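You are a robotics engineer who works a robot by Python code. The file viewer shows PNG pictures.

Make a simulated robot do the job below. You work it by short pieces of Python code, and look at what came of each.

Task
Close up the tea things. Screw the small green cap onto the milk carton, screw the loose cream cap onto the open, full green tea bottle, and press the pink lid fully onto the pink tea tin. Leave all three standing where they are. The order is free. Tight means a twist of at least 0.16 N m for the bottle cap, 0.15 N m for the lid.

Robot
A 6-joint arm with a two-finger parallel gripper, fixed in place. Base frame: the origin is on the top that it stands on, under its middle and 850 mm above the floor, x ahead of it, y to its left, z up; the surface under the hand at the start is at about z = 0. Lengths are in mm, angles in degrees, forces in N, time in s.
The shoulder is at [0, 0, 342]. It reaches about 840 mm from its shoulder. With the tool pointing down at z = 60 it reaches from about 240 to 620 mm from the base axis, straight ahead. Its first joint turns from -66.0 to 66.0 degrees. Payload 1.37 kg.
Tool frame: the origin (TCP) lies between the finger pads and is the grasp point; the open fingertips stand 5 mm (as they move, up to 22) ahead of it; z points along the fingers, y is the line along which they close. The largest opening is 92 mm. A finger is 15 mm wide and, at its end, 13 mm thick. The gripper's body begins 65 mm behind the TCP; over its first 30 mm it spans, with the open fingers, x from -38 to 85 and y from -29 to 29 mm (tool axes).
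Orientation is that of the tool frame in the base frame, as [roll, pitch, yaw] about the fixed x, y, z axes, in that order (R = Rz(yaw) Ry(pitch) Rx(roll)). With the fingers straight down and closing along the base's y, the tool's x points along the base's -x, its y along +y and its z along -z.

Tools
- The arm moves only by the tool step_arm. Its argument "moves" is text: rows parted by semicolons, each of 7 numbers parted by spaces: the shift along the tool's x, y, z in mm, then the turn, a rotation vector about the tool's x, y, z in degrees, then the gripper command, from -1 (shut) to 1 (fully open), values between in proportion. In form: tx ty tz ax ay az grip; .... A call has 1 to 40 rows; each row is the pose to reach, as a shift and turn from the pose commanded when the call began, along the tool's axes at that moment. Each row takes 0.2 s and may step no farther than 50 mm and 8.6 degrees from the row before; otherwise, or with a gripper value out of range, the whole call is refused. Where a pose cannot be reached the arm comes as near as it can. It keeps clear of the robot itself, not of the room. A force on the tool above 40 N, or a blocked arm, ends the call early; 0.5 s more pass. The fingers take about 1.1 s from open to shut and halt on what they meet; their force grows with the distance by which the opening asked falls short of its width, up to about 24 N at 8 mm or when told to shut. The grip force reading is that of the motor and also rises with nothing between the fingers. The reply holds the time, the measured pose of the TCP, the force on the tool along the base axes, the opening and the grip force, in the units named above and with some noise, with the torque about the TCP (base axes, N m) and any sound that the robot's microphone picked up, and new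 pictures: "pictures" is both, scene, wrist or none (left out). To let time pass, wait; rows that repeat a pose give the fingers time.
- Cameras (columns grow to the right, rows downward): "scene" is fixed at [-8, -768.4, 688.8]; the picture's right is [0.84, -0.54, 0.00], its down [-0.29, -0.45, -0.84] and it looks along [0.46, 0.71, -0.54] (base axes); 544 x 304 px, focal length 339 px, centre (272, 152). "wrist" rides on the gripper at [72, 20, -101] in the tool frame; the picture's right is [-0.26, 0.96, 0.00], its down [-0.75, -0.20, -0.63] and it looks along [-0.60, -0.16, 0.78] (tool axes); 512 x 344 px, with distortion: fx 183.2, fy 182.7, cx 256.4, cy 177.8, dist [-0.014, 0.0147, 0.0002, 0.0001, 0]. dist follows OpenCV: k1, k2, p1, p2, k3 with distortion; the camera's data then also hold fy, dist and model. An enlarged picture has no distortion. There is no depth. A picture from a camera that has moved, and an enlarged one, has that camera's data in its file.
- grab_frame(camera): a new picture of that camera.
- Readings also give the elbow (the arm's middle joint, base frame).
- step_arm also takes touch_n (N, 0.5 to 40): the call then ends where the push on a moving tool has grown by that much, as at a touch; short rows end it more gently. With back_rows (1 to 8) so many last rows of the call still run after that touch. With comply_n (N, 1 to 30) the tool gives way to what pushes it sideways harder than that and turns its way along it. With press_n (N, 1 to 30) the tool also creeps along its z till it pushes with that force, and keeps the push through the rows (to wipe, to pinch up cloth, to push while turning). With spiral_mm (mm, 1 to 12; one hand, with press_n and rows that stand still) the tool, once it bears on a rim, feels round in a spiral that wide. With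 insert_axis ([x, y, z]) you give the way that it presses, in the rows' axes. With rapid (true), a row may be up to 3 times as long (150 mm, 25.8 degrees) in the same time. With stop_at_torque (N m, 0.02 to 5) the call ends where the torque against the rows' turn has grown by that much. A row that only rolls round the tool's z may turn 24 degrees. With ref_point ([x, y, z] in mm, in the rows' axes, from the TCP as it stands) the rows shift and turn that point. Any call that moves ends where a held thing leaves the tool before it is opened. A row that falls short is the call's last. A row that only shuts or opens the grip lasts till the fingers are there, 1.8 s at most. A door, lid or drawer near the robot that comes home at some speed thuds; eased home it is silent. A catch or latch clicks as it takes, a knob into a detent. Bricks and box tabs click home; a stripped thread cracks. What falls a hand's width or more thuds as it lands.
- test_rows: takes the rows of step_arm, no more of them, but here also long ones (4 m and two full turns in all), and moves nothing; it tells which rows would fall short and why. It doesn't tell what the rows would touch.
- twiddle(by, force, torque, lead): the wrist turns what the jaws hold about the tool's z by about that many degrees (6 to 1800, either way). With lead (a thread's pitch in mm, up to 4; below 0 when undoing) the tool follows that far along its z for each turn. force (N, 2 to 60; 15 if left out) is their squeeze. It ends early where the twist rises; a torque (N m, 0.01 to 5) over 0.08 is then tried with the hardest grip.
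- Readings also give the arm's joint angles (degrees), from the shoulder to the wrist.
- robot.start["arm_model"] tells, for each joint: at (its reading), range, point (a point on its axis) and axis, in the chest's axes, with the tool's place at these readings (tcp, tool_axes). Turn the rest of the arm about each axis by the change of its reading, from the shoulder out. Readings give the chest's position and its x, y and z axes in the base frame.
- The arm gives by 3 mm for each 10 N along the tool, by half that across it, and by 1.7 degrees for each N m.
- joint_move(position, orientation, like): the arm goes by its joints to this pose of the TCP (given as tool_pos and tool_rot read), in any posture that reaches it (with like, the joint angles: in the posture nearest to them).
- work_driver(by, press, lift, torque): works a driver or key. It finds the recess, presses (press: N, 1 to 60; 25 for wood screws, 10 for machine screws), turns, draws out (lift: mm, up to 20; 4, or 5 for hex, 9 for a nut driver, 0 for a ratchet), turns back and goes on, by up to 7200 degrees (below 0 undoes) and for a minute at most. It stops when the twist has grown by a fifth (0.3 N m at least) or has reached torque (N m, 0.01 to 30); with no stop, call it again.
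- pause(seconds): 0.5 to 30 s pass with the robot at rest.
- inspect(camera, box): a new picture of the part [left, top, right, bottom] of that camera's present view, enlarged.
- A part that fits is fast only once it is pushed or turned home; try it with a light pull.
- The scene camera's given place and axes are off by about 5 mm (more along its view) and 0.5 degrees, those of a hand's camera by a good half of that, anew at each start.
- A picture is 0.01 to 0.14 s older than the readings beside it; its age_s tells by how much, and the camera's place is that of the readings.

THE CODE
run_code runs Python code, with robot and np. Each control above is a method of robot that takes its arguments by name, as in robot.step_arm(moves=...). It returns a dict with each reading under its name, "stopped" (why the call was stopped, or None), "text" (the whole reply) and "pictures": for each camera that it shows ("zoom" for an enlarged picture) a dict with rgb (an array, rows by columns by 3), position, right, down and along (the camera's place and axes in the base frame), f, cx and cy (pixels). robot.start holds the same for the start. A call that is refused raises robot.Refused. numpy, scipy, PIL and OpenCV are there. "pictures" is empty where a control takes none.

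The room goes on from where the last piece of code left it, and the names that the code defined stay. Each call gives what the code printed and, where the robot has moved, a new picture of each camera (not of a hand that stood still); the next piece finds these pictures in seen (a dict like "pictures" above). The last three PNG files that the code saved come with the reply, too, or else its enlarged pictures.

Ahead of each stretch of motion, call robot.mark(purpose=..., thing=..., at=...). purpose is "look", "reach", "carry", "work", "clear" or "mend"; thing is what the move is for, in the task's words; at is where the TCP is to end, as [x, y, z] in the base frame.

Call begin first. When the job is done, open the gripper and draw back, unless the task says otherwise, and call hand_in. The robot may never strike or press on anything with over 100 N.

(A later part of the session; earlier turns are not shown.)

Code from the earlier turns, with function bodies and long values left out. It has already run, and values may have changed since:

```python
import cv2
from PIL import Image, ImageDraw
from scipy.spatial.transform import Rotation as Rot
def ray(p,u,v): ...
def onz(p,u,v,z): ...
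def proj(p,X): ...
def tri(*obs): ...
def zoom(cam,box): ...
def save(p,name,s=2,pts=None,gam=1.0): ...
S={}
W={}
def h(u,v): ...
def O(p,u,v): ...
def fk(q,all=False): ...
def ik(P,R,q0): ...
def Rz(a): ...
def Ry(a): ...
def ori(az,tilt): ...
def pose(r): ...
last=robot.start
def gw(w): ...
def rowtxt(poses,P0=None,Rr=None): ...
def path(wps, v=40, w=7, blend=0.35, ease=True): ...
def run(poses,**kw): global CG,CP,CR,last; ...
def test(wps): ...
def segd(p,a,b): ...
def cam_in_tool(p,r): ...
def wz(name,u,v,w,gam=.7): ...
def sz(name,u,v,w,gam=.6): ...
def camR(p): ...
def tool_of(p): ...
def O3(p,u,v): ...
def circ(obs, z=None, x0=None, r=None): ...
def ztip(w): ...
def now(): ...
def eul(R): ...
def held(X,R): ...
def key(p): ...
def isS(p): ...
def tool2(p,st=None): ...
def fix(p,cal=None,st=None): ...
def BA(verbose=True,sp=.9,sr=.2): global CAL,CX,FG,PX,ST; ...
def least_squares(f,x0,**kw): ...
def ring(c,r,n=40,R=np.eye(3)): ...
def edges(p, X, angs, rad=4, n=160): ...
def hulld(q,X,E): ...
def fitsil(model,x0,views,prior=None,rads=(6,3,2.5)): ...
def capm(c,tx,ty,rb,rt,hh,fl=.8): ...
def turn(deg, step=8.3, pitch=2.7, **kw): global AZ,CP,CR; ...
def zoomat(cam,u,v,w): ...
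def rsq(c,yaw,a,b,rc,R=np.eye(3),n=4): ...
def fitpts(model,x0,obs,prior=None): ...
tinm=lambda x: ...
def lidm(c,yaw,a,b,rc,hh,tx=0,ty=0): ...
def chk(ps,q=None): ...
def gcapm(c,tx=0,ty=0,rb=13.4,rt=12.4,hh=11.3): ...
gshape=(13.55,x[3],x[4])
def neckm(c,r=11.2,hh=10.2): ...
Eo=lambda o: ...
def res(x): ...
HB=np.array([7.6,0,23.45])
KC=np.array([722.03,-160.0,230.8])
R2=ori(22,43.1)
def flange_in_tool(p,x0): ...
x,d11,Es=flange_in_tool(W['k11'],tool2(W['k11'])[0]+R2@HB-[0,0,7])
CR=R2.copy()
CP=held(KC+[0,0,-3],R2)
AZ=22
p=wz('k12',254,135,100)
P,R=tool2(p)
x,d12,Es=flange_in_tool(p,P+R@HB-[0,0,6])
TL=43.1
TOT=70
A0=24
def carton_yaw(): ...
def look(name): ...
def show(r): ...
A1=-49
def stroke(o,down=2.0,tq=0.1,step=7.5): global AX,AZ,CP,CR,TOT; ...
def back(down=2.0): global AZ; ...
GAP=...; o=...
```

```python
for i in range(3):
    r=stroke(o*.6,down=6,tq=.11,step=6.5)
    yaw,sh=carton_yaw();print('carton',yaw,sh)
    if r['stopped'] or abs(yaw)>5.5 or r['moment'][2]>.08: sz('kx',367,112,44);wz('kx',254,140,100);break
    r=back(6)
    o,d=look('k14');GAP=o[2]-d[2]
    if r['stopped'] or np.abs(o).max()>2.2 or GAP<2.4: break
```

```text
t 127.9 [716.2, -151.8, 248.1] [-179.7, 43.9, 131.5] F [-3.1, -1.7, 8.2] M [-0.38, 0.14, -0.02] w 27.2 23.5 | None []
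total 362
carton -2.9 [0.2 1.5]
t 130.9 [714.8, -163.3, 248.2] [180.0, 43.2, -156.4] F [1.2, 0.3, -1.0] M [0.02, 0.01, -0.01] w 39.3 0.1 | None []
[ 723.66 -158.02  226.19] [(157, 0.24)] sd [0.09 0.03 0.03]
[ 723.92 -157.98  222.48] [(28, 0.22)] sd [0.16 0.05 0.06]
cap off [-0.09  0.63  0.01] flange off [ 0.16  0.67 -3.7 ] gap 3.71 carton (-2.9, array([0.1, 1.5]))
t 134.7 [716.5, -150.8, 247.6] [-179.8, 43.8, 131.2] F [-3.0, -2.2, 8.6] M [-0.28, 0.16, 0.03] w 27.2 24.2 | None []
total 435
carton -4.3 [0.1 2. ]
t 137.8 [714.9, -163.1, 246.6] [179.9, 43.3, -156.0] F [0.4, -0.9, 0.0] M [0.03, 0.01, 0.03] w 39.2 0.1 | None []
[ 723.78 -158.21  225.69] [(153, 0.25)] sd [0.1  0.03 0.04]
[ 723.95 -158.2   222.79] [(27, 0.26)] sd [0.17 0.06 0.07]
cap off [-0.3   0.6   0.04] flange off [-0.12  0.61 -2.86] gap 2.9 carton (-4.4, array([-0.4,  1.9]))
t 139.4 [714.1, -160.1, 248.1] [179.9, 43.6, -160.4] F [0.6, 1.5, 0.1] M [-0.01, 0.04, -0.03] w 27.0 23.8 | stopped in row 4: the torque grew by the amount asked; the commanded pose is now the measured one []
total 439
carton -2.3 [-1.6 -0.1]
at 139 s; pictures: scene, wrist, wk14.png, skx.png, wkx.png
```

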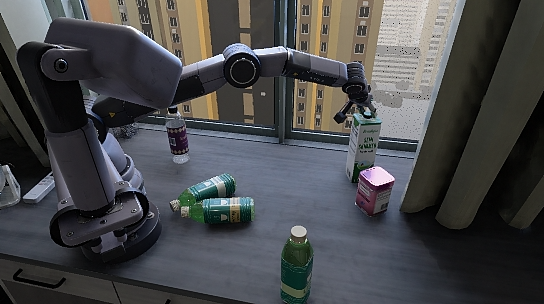

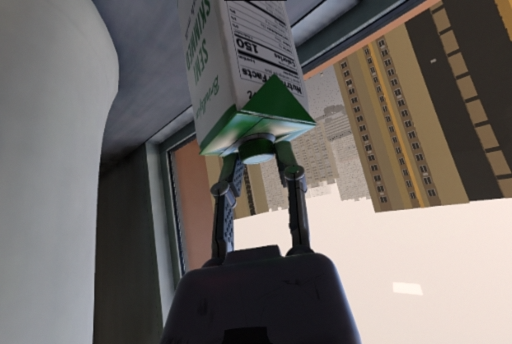

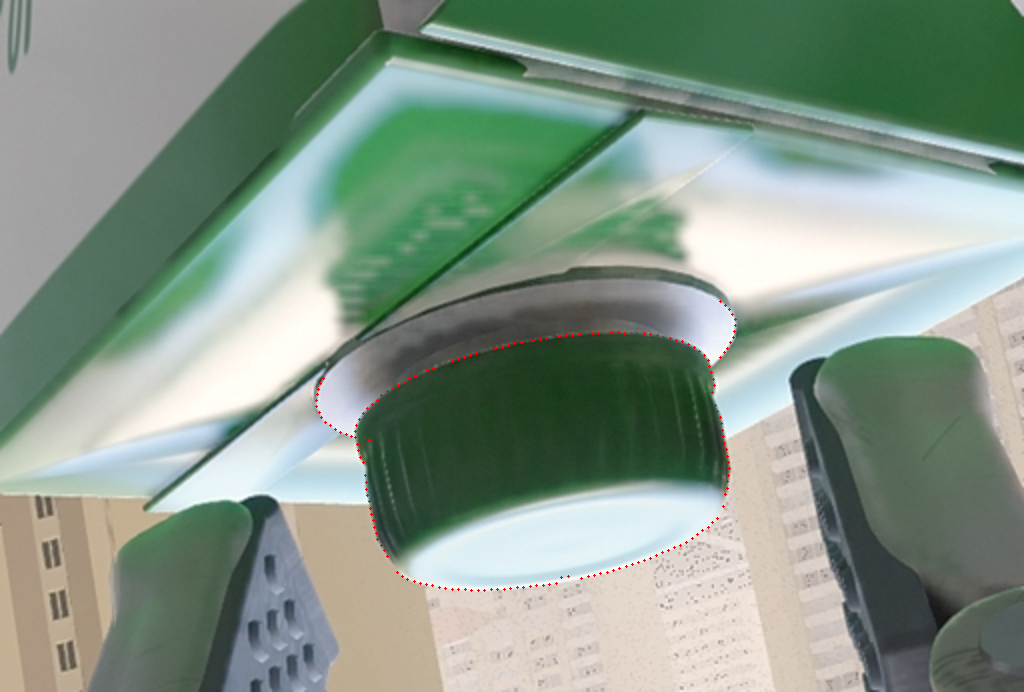

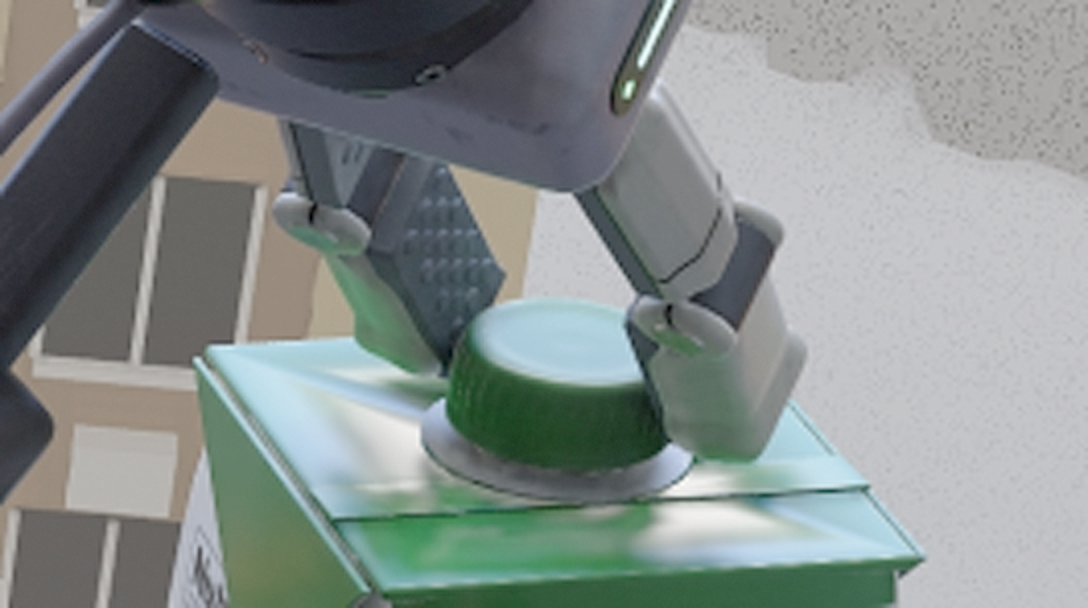

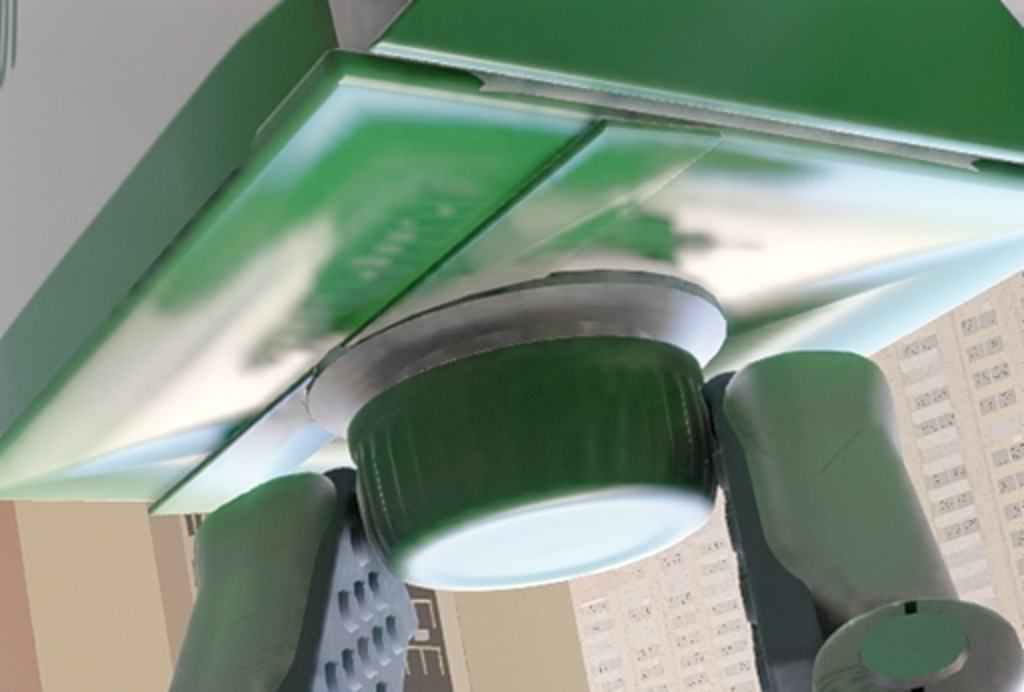

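```python
def yaw_from(s,k2,k4):
    q=fix(s);a=onz(q,*h(*k2),219.5);b=onz(q,*h(*k4),219.5);return round(float(np.degrees(np.arctan2(*(b-a)[1::-1]))),1),((a+b)/2).round(1)
print(yaw_from(S['k9'],(197,377),(947,550)),yaw_from(S['kx'],(205,346),(925,560)))
AZ=19.6;CR=ori(AZ,43.5);Rs=CR.copy();c=CP+CR@HB
robot.mark(purpose='work',thing='tighten the green cap, pressing the carton onto the counter',at=held(c,Rz(-24)@Rs).round(1).tolist())
an=[0,0,0]+list(np.arange(3,24.1,3))
ax=np.array([-.13,.03,-1]);ax/=np.linalg.norm(ax)
r=run([(held(c,Rz(-a)@Rs),Rz(-a)@Rs,-1) for a in an],press_n=16,stop_at_torque=0.26,insert_axis=(Rs.T@ax).round(4).tolist())
sz('ky',367,112,44);wz('ky',254,140,100)
```

```text
(-62.8, array([ 722.3, -160.3,  219.5])) (-70.6, array([ 723.7, -157.6,  219.5]))
t 143.2 [714.2, -159.3, 247.0] [-179.6, 44.4, -177.8] F [-0.5, 1.3, 0.9] M [0.04, -0.01, 0.0] w 27.0 24.0 | stopped in row 10: the torque grew by the amount asked; the commanded pose is now the measured one []
at 143 s; pictures: scene, wrist, sky.png, wky.png
```

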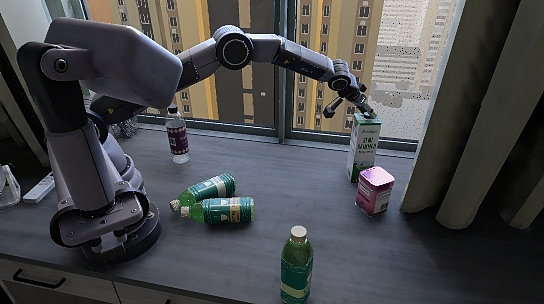

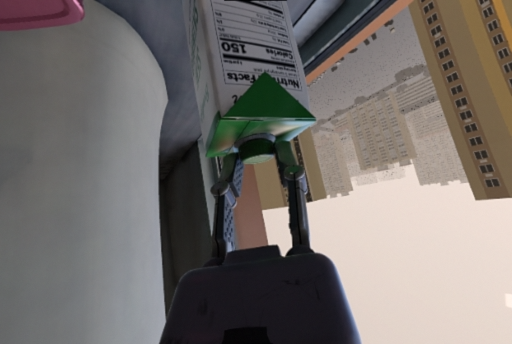

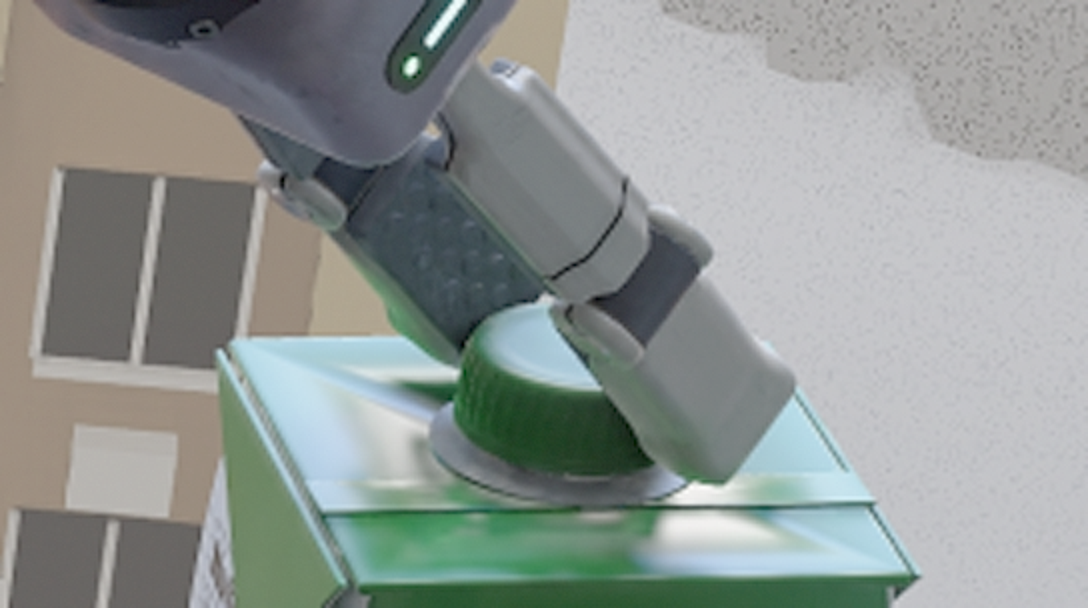

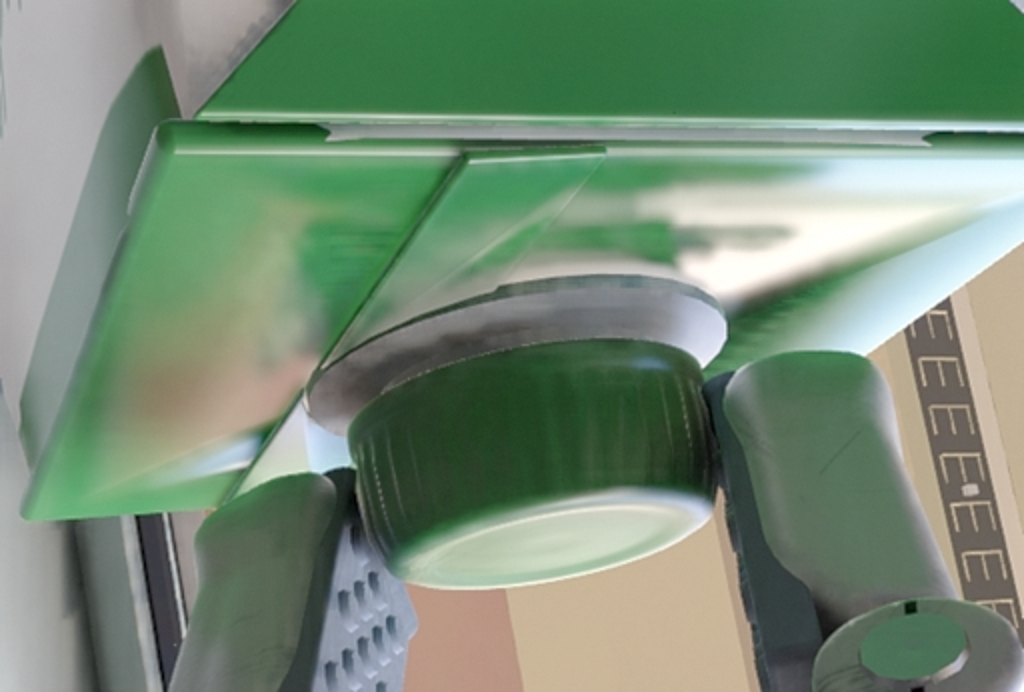

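```python
print(yaw_from(S['ky'],(230,339),(920,577)))
CR=Rot.from_euler('xyz',last['tool_rot'],degrees=True).as_matrix();Rs=ori(2.0,43.7);c=CP+CR@HB;c0_=c.copy()
an=[0,0,0,1.5,3,4.5]
r=run([(held(c,Rz(-a)@Rs),Rz(-a)@Rs,-1) for a in an],press_n=18,stop_at_torque=0.4,insert_axis=(CR.T@ax).round(4).tolist())
P,R=pose(r);print('torque about the cap axis',r['moment'][2]-np.cross(R@HB/1000,r['force'])[2])
sz('kz',367,112,44);wz('kz',254,140,100)
```

```text
(-75.6, array([ 723.8, -159. ,  219.5]))
t 144.7 [714.6, -159.3, 246.9] [-179.9, 45.0, 178.4] F [2.0, 1.4, 16.8] M [0.05, -0.12, 0.19] w 27.0 23.9 | None []
torque about the cap axis 0.17360935925816884
at 145 s; pictures: scene, wrist, skz.png, wkz.png
```

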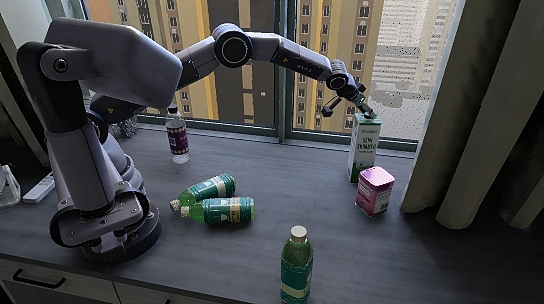

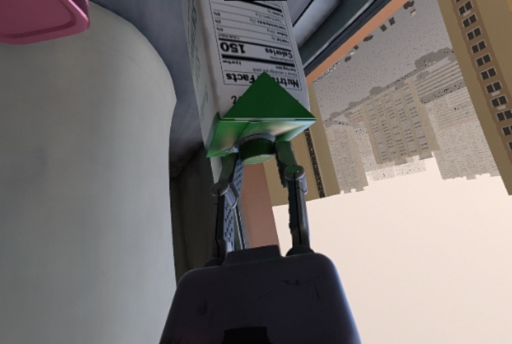

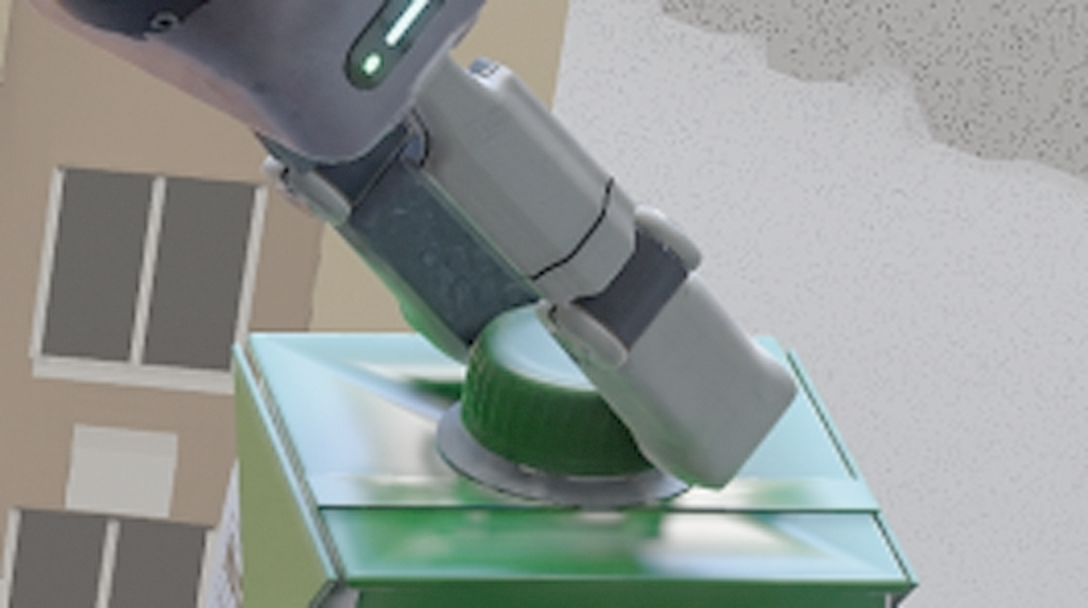

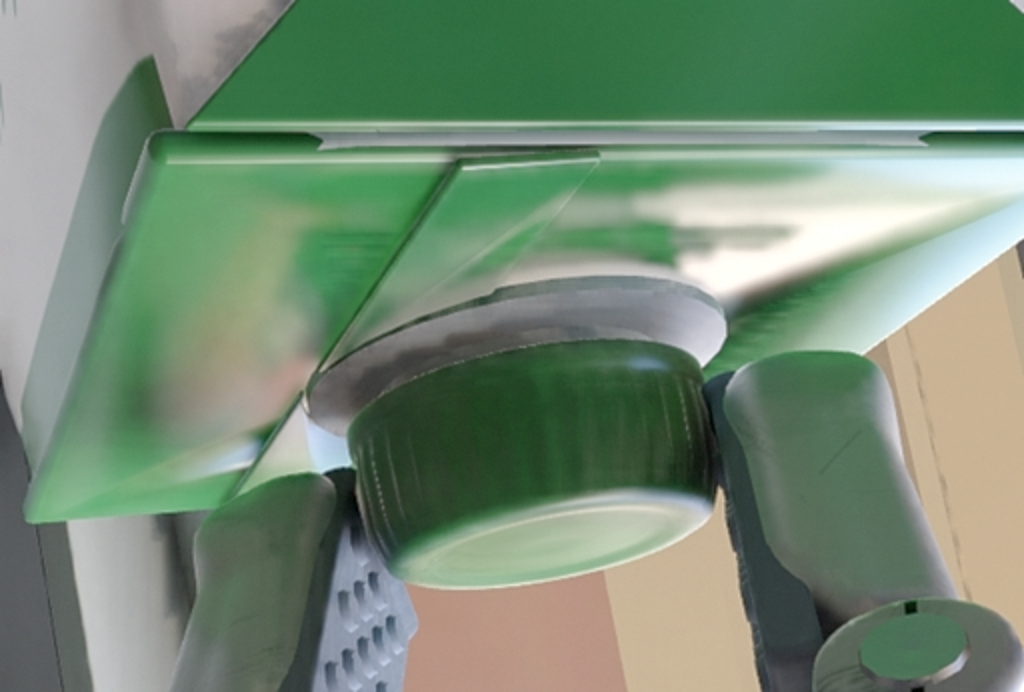

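```python
CR=Rz(-4.5)@Rs;CP=held(c0_+ax*10.5,CR)
robot.mark(purpose='mend',thing='turn the milk carton back to how it stood',at=held(c0_,ori(19,43.7)).round(1).tolist())
ps=[(held(c0_+ax*5,CR),CR,-1),(held(c0_+[0,0,1],CR),CR,-1)]+[(held(c0_+[0,0,z],ori(a,43.7)),ori(a,43.7),-1) for a,z in[(0,2.5),(5,3),(11,3),(16,2.5),(19,1)]]
r=run(ps)
sz('kb',367,112,44);wz('kb',254,140,100)
```

```text
t 146.6 [714.9, -162.7, 246.0] [-179.6, 43.8, -160.4] F [-1.0, -0.4, 1.8] M [0.02, 0.0, -0.04] w 27.0 24.0 | None []
at 147 s; pictures: scene, wrist, skb.png, wkb.png
```

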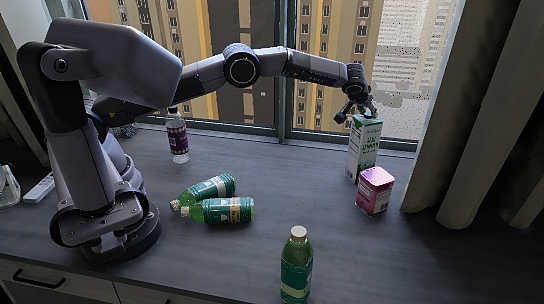

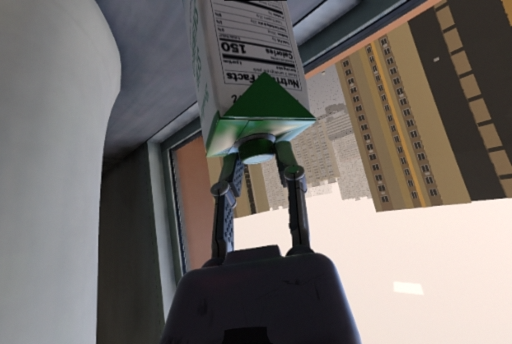

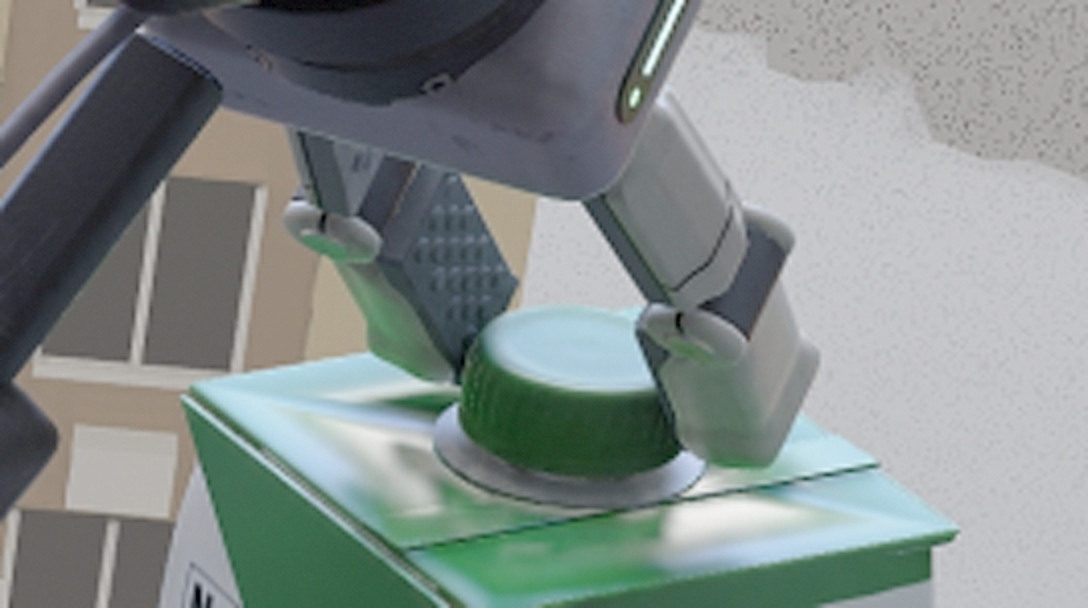

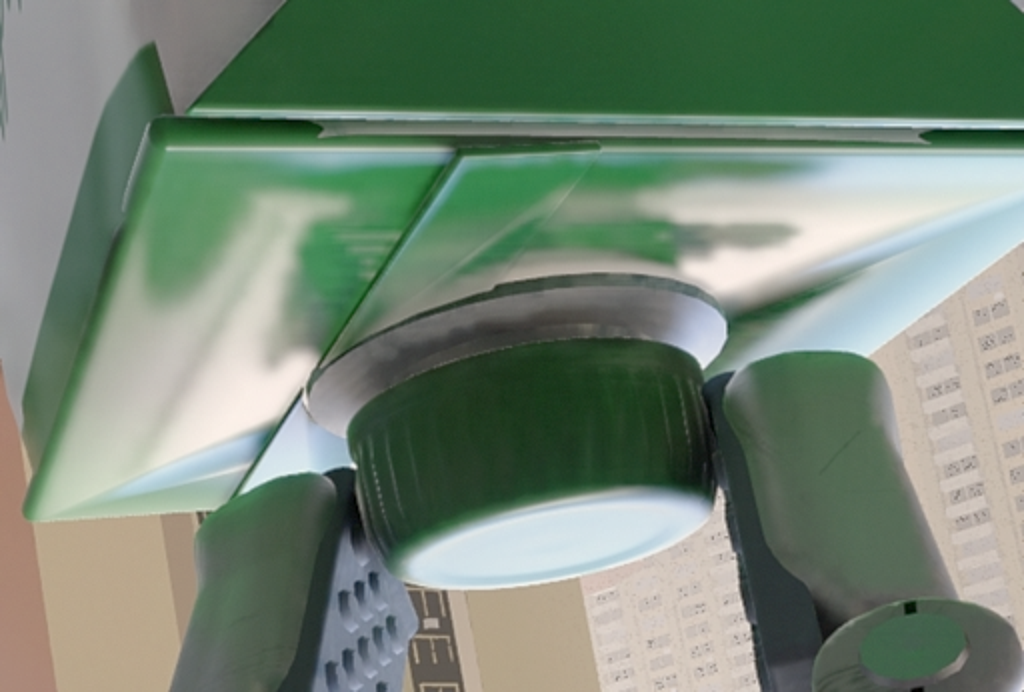

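```python
Rs=CR.copy();c=CP+CR@HB;c0_=c.copy()
robot.mark(purpose='work',thing='tighten the green cap, pressing the carton onto the counter',at=held(c,Rz(-12)@Rs).round(1).tolist())
an=[0,0,0,0]+list(np.arange(2,12.1,2))
r=run([(held(c,Rz(-a)@Rs),Rz(-a)@Rs,-1) for a in an],press_n=27,stop_at_torque=0.45,insert_axis=(Rs.T@ax).round(4).tolist())
P,R=pose(r);print('torque about the cap axis',r['moment'][2]-np.cross(R@HB/1000,r['force'])[2])
sz('kc',367,112,44);wz('kc',254,140,100)
```

```text
t 149.3 [714.4, -160.5, 245.3] [-179.4, 45.4, -171.5] F [-0.5, -0.6, 26.1] M [0.03, -0.23, 0.44] w 27.0 23.6 | None []
torque about the cap axis 0.4460446464390366
at 149 s; pictures: scene, wrist, skc.png, wkc.png
```

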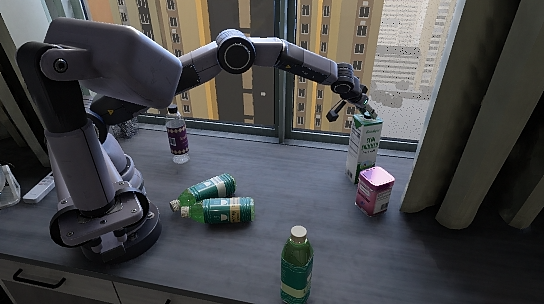

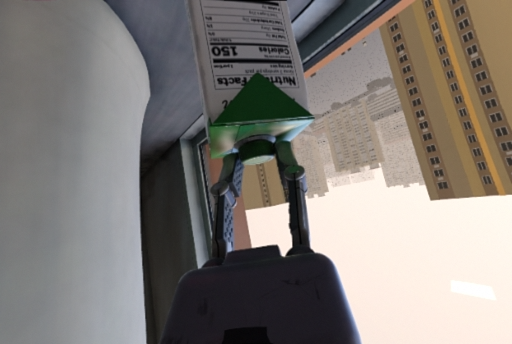

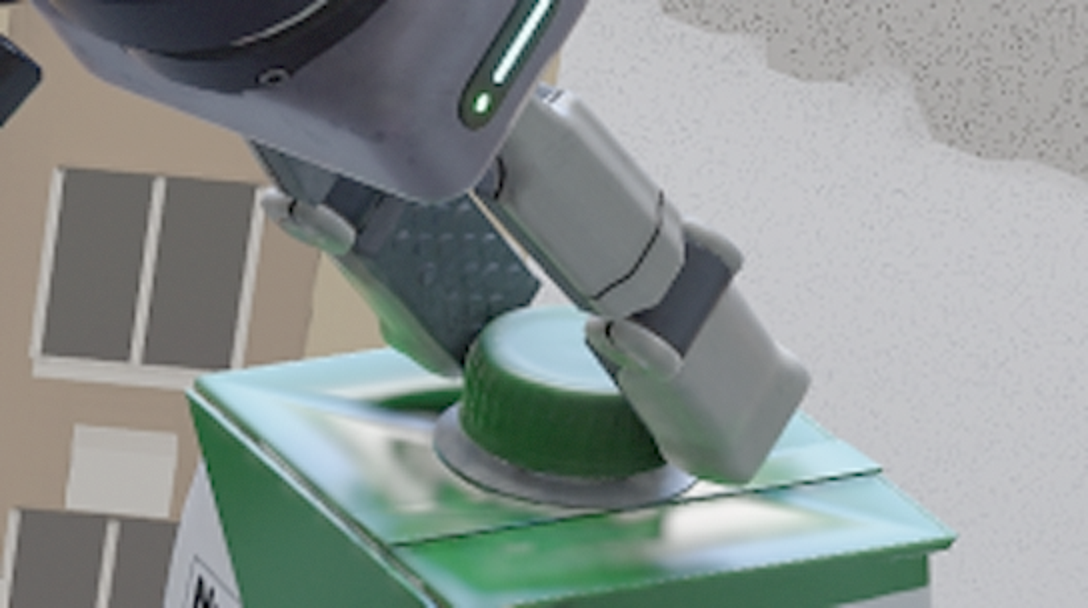

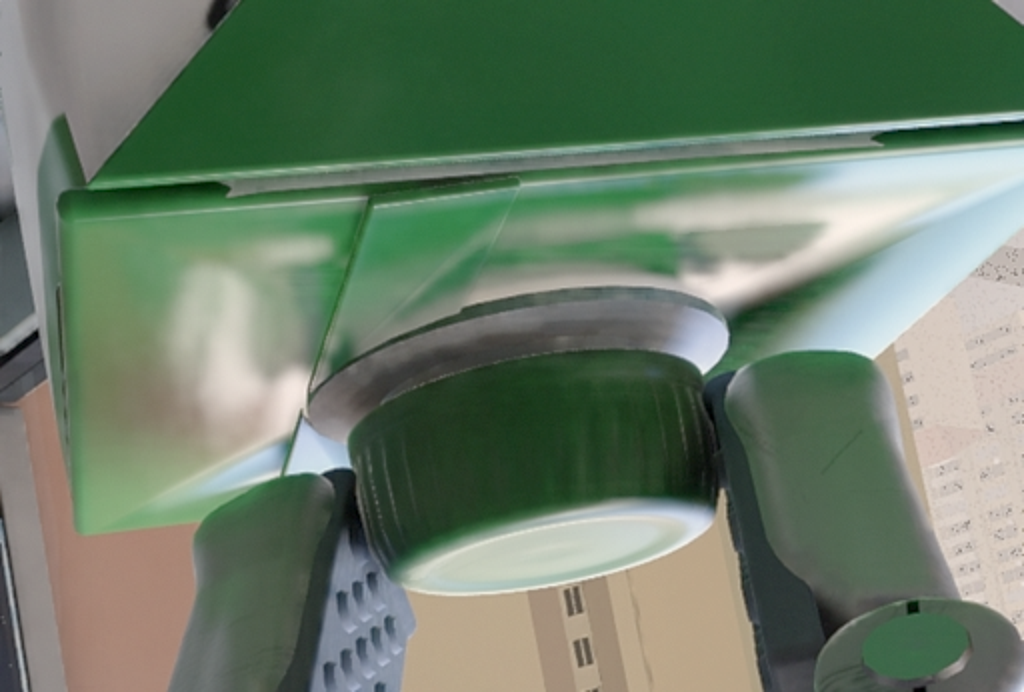

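```python
CR=Rz(-12)@Rs;Re=CR.copy();CP=held(c0_+ax*18,CR);P0=CP.copy()
Pend=np.array([560,-140,350.])
robot.mark(purpose='clear',thing='green cap on the milk carton',at=Pend.tolist())
Rr=Rz(.7)@Re;Pu=held(c0_+[0,0,.5],Rr);g=gw(46)
pre=[(held(c0_+ax*13,Re),Re,-1),(held(c0_+ax*6,Rr),Rr,-1),(held(c0_+ax*1,Rr),Rr,-1),(Pu,Rr,-1),(Pu,Rr,g),(Pu,Rr,g),(Pu,Rr,g),(Pu+[0,0,4],Rr,g)]
CP,CR,CG=Pu+[0,0,4],Rr,g
ps=pre+path([(Pu+[-15,-2,50],Rr,gw(60)),(Pend,ori(-8,28),1)],v=32,w=6)
CP,CR=P0,Re
r=run(ps)
sz('end1',370,160,200);sz('end2',297,262,150);sz('end3',367,112,44)
a=robot.start['pictures']['scene']['rgb'];b=robot.grab_frame(camera='scene')['pictures']['scene']['rgb']
Image.fromarray(np.r_[a,b]).resize((1088,1216),Image.BICUBIC).save('both.png')
```

```text
t 153.2 [558.7, -140.2, 347.2] [179.9, 28.2, 172.0] F [-0.4, 0.2, 0.2] M [0.03, 0.0, 0.01] w 91.9 0.0 | None []
at 153 s; pictures: scene, wrist, send2.png, send3.png, both.png
```

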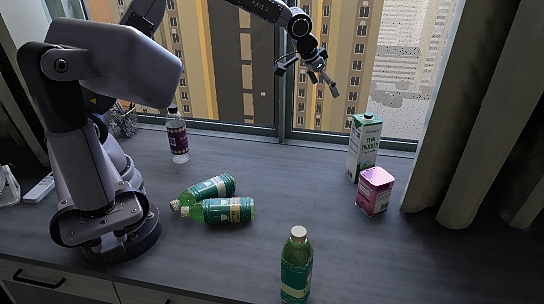

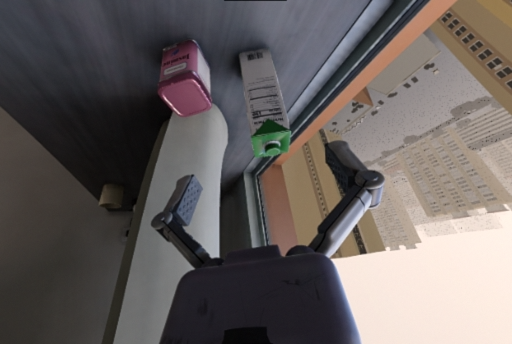

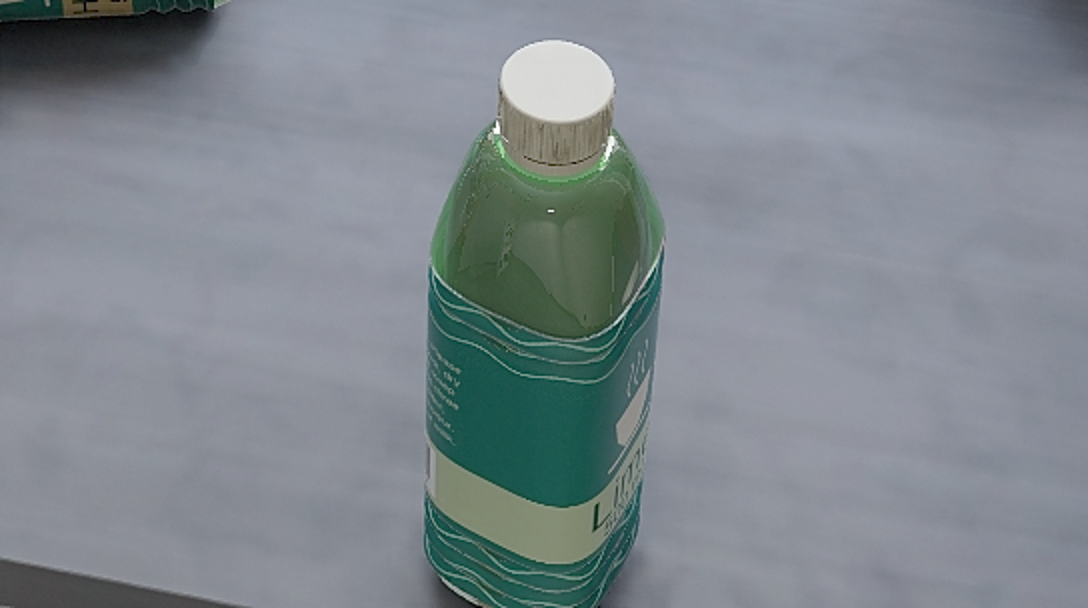

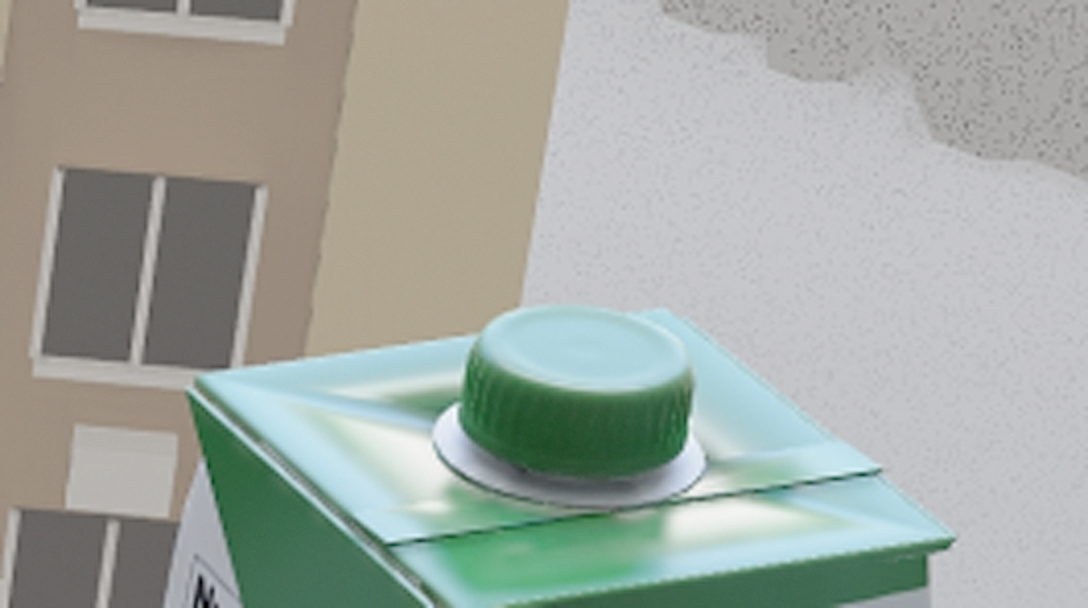

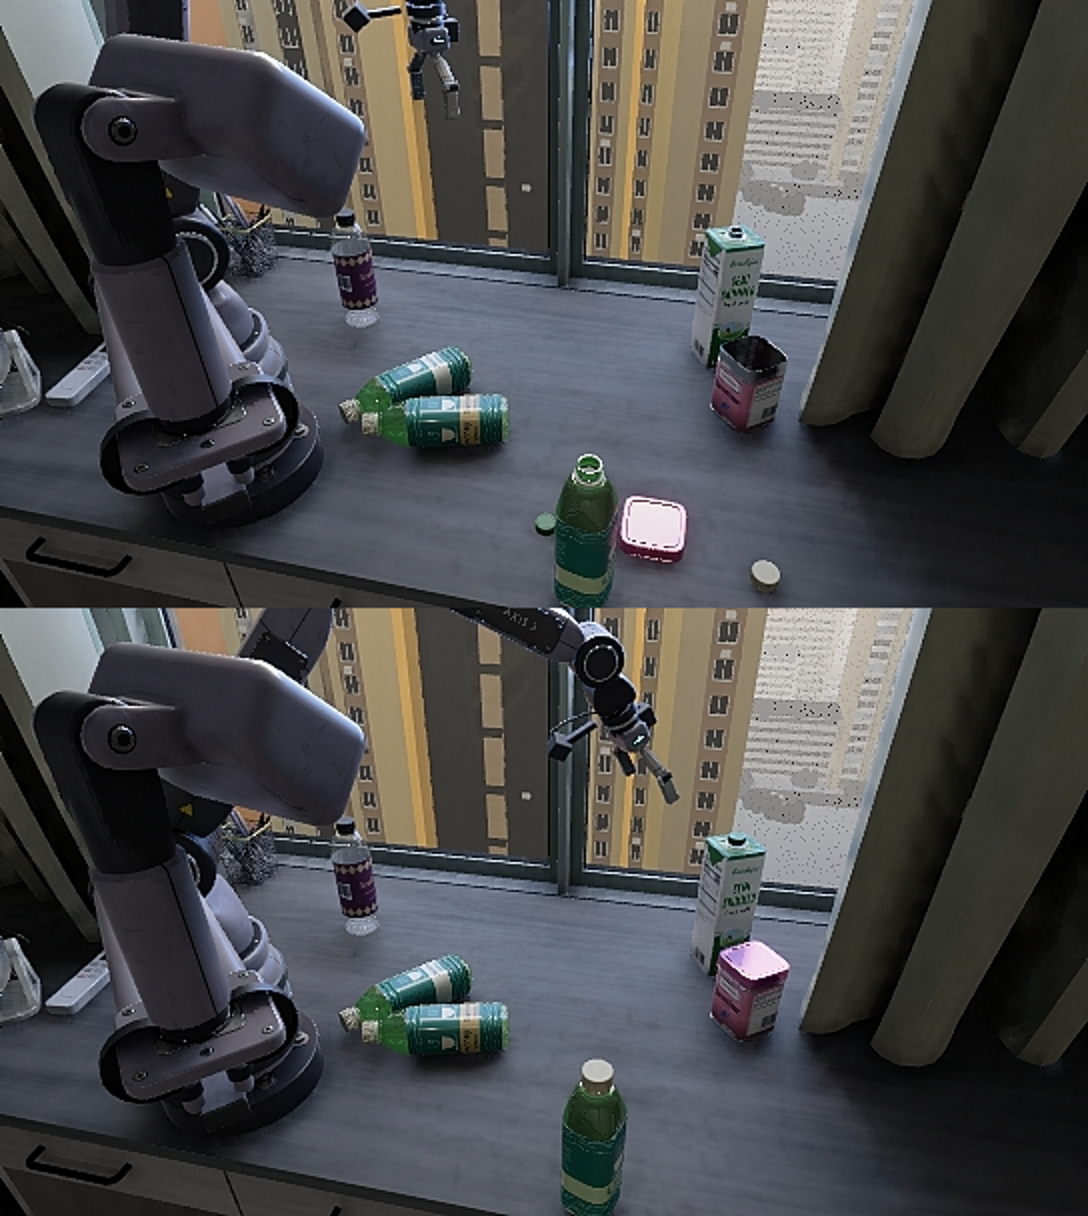

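Request:
hand_in()

```text
Handed in.
```

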